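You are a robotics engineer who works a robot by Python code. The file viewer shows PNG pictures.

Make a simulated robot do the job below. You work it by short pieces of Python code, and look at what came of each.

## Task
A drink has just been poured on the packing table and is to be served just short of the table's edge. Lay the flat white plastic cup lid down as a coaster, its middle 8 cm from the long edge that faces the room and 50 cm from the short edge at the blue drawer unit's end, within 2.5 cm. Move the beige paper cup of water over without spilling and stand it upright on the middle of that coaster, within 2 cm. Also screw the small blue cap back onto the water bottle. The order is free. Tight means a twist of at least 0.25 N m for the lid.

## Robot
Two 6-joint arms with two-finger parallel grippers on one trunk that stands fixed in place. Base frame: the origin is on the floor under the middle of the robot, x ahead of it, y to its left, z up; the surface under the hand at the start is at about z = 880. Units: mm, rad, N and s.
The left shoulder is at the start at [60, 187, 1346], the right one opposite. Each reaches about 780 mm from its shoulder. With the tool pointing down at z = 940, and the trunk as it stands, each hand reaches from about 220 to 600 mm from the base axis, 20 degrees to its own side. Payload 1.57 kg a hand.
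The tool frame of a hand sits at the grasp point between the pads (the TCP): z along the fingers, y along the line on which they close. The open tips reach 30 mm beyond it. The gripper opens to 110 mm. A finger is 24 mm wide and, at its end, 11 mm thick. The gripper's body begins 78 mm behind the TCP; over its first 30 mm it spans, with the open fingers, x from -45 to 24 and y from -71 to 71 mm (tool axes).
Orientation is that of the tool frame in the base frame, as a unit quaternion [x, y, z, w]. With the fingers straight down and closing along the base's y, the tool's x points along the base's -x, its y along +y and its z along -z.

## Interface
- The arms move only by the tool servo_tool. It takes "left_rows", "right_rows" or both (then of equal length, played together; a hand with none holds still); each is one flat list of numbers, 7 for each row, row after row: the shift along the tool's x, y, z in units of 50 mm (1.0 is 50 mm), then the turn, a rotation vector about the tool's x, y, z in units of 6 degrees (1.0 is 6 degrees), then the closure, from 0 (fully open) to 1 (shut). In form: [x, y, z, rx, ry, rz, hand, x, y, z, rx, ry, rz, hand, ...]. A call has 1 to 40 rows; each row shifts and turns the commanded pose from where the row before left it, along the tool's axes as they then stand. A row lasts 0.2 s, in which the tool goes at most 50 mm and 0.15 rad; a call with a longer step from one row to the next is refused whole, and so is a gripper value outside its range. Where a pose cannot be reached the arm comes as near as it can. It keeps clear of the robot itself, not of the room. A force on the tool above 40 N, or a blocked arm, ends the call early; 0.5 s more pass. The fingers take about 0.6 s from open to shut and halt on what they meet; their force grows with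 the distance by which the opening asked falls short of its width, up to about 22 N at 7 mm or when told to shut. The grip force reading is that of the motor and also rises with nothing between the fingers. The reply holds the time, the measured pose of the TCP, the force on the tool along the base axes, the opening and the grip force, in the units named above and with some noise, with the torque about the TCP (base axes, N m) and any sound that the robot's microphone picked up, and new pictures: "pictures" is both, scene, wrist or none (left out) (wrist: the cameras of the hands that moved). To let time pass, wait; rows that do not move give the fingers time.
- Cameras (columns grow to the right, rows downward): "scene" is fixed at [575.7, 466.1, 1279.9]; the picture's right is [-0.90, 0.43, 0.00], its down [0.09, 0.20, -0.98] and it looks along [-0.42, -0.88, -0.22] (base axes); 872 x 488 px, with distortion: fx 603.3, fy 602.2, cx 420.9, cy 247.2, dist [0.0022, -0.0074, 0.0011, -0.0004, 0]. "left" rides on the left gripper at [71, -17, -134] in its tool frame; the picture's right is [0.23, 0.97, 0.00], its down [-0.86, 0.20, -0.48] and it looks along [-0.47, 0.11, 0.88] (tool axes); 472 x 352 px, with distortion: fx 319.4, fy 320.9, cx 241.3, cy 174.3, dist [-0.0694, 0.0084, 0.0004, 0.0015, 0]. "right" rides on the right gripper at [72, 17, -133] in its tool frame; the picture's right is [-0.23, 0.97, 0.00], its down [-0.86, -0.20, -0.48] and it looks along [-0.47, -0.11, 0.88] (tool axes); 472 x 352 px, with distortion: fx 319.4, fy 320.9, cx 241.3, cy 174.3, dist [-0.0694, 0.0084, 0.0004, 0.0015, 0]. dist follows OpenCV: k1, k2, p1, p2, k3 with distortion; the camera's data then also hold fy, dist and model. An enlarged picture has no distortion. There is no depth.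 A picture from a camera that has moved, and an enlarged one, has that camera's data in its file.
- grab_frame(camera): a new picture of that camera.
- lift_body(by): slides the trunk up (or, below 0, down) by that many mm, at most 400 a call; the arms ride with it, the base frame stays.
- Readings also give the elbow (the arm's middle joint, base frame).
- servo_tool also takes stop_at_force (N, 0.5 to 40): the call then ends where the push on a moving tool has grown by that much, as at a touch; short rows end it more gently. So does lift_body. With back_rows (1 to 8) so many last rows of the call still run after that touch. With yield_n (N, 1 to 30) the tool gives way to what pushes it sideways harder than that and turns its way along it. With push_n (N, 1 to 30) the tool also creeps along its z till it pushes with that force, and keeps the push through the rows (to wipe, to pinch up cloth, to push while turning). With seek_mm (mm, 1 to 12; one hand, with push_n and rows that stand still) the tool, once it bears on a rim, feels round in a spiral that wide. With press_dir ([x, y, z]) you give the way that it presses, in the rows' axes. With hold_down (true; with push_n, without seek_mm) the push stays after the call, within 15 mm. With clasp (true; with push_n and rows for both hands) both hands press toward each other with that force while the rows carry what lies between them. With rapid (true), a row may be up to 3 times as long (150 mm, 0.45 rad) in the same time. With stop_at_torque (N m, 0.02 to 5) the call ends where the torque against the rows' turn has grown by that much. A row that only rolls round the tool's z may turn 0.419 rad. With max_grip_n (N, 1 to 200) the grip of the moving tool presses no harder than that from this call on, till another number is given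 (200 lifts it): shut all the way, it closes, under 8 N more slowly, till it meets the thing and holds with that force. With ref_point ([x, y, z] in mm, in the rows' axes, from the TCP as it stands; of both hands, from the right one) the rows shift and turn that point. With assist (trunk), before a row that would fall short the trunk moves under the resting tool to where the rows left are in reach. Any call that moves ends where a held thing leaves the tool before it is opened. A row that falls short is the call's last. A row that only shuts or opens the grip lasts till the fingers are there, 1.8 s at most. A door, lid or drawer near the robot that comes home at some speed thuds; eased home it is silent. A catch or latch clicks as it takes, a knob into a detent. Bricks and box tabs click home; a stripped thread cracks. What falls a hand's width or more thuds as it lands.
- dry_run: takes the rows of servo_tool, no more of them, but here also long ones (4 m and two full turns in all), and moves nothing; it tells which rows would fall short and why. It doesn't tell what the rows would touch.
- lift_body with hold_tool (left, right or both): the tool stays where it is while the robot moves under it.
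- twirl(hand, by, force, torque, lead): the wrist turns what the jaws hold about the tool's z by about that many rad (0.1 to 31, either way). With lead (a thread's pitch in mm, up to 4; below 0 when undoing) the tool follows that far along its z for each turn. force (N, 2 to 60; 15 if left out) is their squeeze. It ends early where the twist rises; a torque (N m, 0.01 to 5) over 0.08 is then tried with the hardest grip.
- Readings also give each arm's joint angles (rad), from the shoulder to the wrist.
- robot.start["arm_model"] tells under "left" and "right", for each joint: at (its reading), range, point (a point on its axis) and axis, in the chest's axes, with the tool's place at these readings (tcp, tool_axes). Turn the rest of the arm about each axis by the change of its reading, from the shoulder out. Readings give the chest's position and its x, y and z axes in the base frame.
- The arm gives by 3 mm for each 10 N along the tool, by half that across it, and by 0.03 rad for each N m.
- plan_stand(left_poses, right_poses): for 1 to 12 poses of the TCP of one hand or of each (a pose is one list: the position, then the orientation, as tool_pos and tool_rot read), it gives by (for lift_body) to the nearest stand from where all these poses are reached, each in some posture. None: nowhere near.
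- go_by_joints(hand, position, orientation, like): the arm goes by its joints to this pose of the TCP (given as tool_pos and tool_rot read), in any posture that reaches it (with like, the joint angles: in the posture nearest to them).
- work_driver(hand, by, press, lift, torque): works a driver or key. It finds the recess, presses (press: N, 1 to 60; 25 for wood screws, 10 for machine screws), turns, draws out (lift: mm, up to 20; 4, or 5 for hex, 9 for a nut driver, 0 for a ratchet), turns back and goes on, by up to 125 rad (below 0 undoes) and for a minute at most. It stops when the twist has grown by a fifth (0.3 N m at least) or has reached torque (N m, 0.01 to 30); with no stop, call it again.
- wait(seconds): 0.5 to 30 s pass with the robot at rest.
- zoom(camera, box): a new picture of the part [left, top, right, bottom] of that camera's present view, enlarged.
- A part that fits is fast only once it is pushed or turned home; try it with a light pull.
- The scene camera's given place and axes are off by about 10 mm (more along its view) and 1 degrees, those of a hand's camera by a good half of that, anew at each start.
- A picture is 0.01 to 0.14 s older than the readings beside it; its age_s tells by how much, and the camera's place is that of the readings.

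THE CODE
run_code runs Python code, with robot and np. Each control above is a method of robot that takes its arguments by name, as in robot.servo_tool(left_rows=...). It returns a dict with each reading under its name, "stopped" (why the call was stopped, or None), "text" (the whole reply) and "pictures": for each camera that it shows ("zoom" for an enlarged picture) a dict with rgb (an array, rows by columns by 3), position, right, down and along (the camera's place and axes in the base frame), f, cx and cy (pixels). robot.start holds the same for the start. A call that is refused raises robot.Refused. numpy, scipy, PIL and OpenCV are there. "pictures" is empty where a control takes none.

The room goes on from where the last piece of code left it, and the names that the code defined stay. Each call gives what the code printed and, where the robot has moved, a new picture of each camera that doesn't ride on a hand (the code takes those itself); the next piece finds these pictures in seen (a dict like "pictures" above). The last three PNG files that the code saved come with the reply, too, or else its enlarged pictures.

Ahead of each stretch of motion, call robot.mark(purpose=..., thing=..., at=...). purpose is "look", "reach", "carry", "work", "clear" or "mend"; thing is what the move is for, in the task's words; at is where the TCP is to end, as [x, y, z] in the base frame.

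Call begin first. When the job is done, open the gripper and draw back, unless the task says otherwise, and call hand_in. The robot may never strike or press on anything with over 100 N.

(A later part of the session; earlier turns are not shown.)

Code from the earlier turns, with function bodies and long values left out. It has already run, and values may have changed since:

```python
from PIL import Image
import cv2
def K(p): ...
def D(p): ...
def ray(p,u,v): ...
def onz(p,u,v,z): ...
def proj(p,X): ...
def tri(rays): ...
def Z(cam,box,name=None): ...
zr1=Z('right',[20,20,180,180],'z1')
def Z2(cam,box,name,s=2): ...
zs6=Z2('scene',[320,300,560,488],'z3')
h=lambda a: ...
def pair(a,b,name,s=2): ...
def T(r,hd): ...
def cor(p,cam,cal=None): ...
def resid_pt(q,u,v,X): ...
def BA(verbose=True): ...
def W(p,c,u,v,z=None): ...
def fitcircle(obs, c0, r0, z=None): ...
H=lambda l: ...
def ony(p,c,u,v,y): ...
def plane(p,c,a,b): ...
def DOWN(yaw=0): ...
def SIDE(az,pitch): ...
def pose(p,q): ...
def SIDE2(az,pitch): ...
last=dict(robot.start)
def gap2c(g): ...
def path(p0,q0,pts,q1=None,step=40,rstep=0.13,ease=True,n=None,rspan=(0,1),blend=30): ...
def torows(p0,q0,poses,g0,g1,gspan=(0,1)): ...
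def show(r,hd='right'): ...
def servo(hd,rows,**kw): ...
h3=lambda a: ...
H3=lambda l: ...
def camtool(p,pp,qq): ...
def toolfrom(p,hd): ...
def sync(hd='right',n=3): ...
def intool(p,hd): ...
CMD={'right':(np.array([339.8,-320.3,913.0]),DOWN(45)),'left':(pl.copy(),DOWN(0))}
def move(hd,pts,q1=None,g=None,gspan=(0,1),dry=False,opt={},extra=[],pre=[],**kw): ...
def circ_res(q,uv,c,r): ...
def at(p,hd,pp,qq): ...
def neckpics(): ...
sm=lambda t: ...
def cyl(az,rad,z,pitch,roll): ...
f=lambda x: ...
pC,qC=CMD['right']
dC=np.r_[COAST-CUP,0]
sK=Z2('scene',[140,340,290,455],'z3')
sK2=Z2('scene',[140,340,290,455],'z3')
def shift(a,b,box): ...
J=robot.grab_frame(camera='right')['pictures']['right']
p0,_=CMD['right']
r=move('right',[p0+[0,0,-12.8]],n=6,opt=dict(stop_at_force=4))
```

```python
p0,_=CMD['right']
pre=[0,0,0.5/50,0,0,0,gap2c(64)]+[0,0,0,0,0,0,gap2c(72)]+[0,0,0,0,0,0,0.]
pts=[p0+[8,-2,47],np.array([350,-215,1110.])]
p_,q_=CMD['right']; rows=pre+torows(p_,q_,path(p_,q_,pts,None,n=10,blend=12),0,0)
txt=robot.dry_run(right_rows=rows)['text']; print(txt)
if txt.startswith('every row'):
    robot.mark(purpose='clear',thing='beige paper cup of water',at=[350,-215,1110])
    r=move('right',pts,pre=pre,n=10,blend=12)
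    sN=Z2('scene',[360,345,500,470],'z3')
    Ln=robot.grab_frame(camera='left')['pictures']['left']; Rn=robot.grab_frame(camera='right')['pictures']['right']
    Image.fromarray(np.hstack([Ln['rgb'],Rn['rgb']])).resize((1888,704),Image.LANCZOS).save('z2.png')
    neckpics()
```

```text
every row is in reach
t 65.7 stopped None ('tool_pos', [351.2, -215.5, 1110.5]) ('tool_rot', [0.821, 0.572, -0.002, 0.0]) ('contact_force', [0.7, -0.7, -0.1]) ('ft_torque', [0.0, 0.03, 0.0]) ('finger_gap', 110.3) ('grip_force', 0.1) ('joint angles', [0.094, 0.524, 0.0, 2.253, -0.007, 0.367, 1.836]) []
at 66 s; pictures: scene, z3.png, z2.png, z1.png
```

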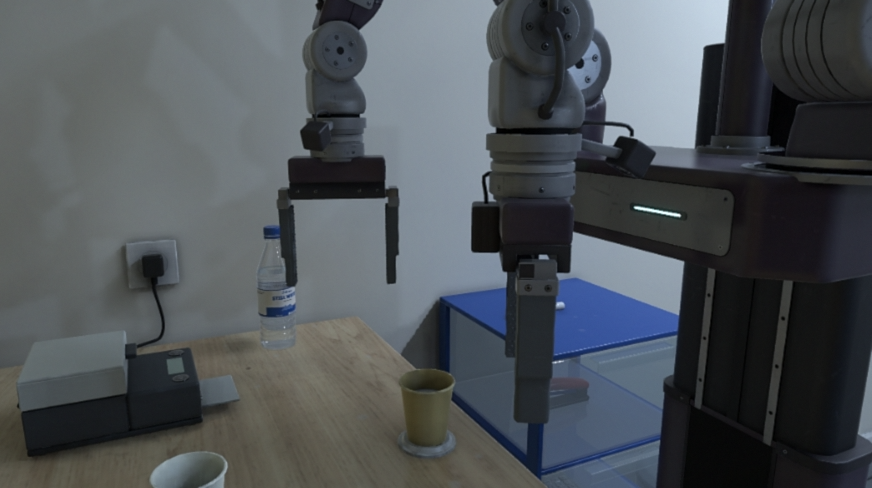

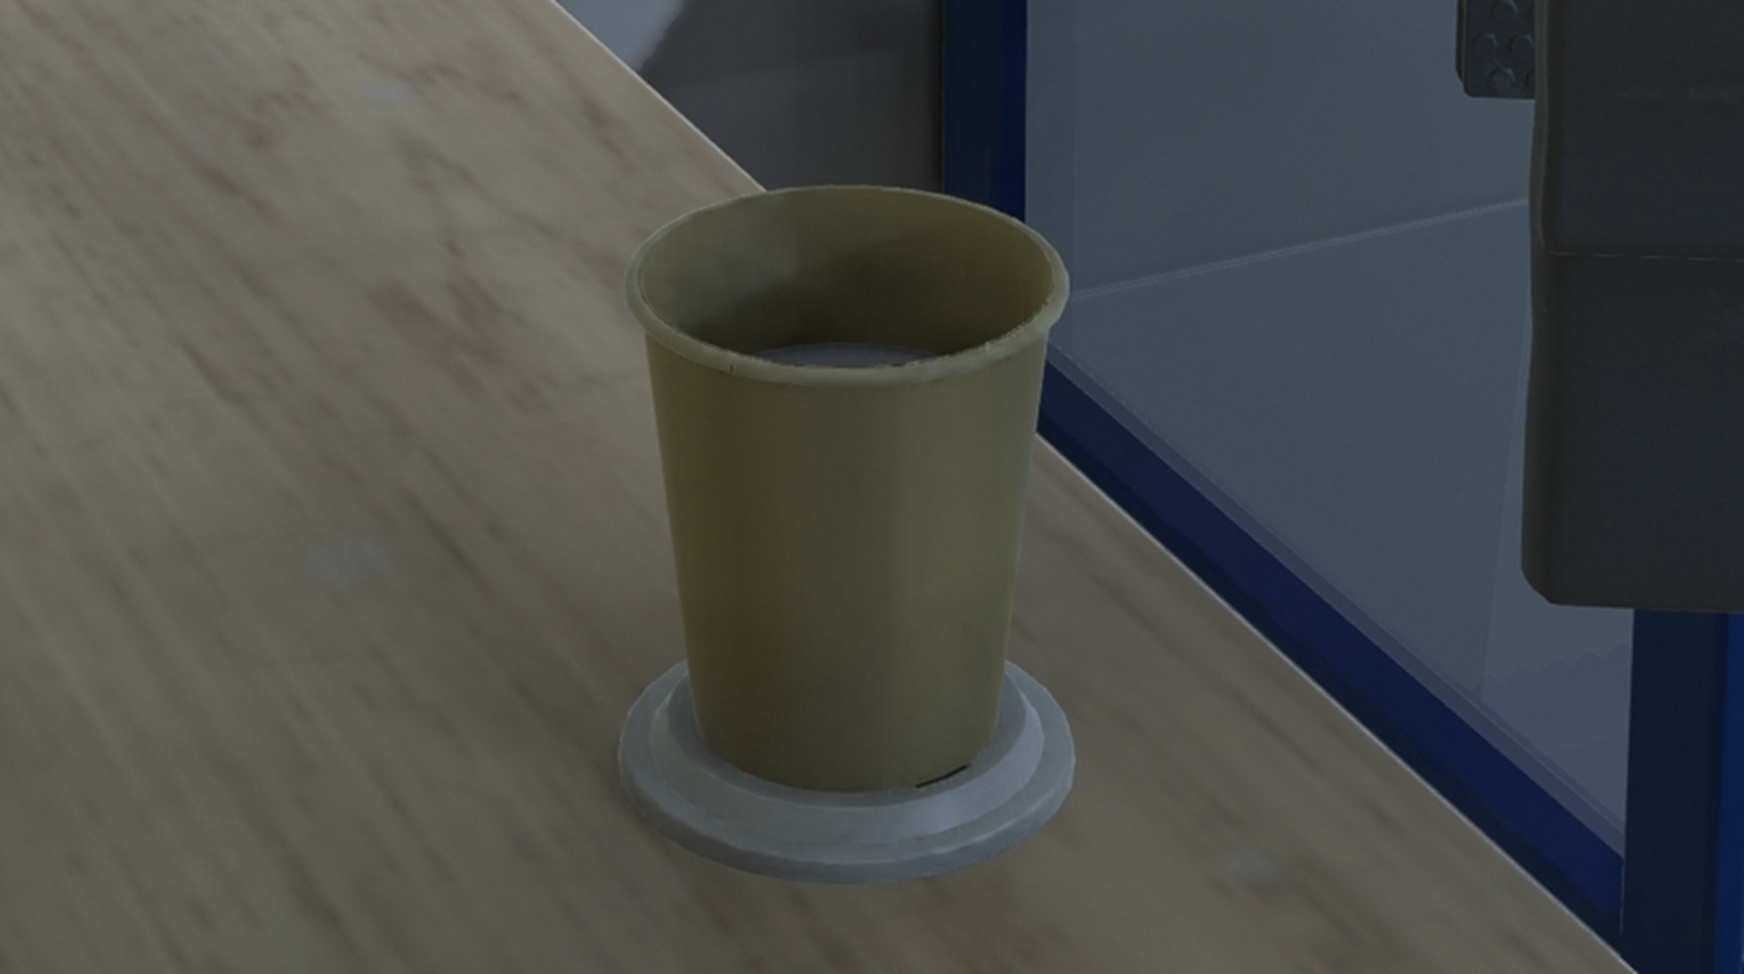

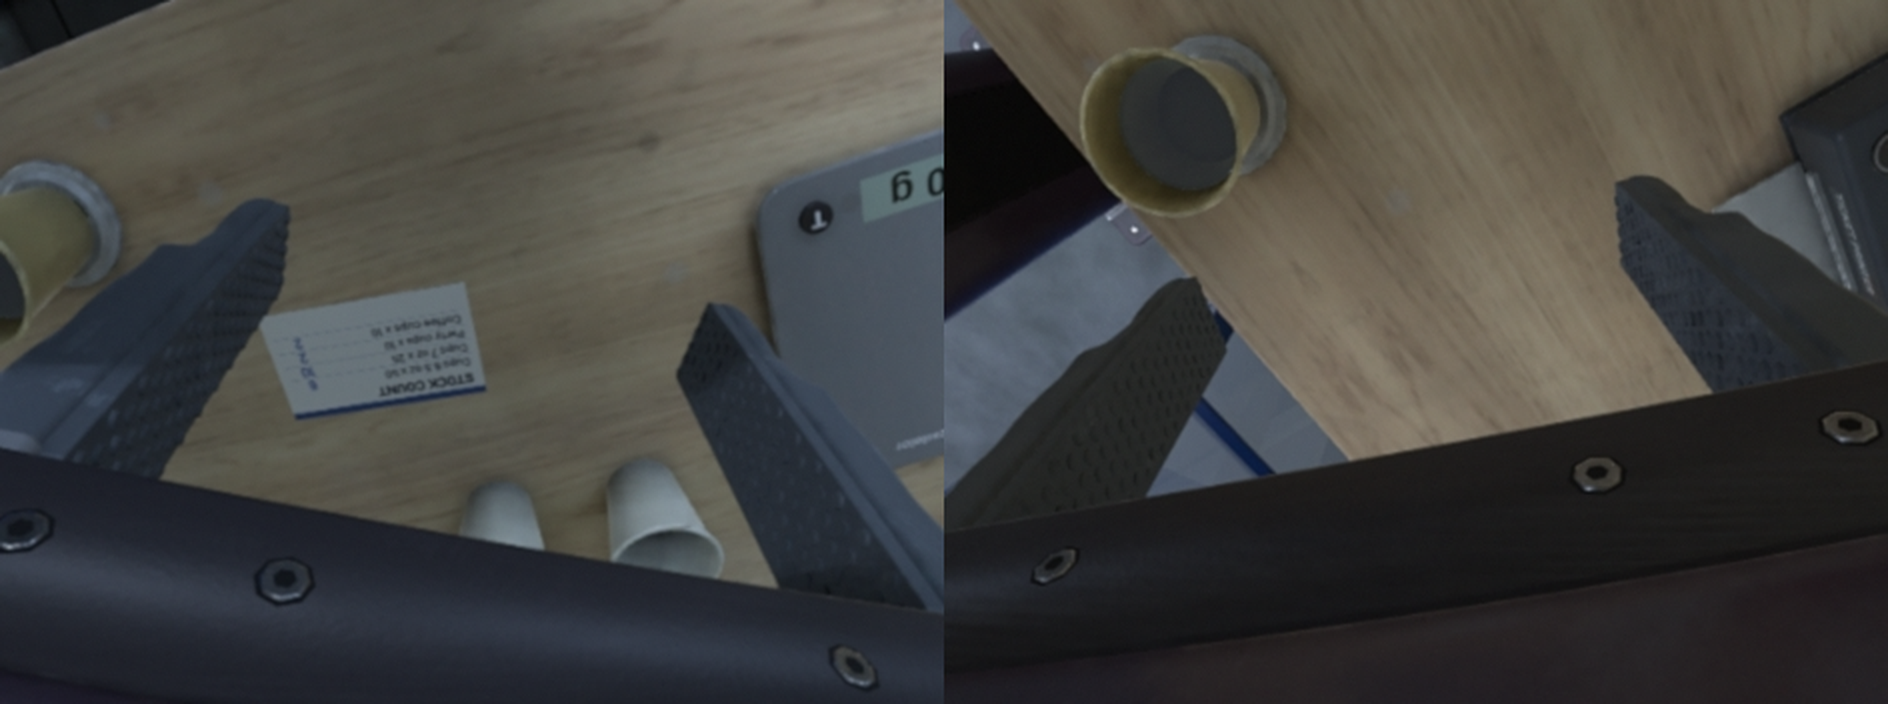

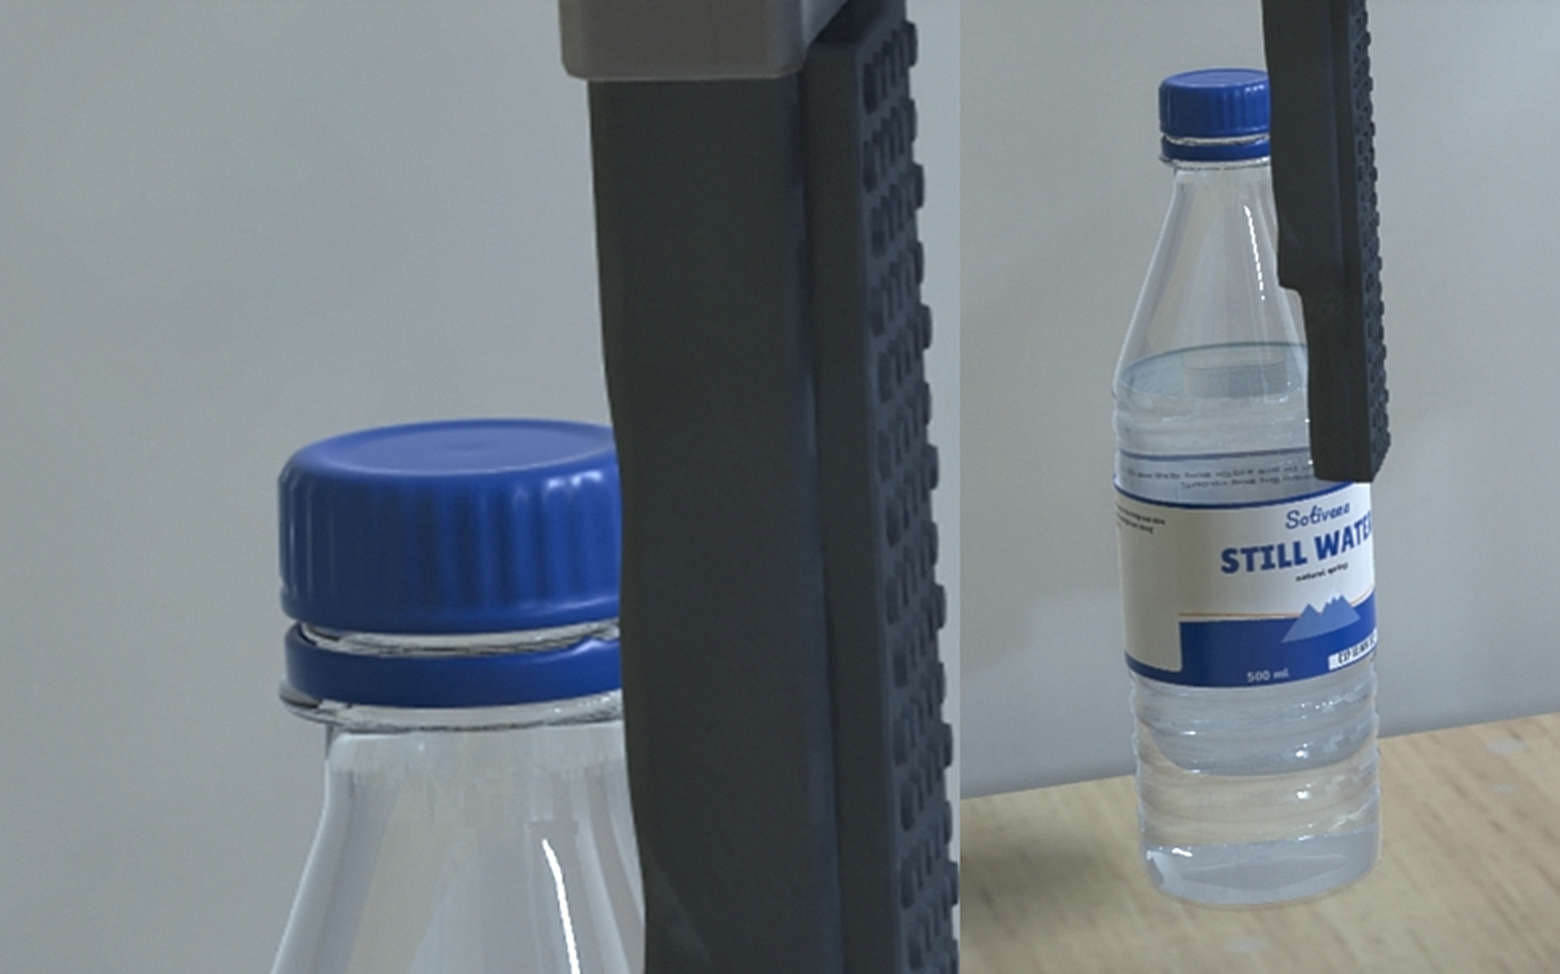

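```python
lid=fitcircle([('scene',sN,H([(618,765),(1075,762),(850,884),(720,862),(980,858)]))],[270,-145,881],36,z=881)[0]
cup=fitcircle([('scene',sN,H([(695,718),(998,718),(847,792),(750,772),(945,772)]))],[270,-145,889.5],24,z=889.5)[0]
a=W(zs6,'scene',h(868),h(464));b=W(zs6,'scene',h(1320),h(873))
se=W(zr1,'right',152,199); se2=W(zs6,'scene',h(240),h(111))
print('lid',lid,'cup',cup,'cup-lid',np.hypot(*(cup-lid)[:2]))
print('to long edge',lid[0]-np.interp(lid[1],[a[1],b[1]],[a[0],b[0]]),'to short edge',lid[1]-se[1],lid[1]-se2[1])
```

```text
lid [ 270.6 -145.8  881.    36.9] cup [ 270.8 -145.2  889.5   24.5] cup-lid 0.6324555320336939
to long edge 80.06165711767301 to short edge 500.09999999999997 498.49999999999994
at 66 s; pictures: none, as the robot has not moved
```

Request:
hand_in()

```text
Handed in.
```

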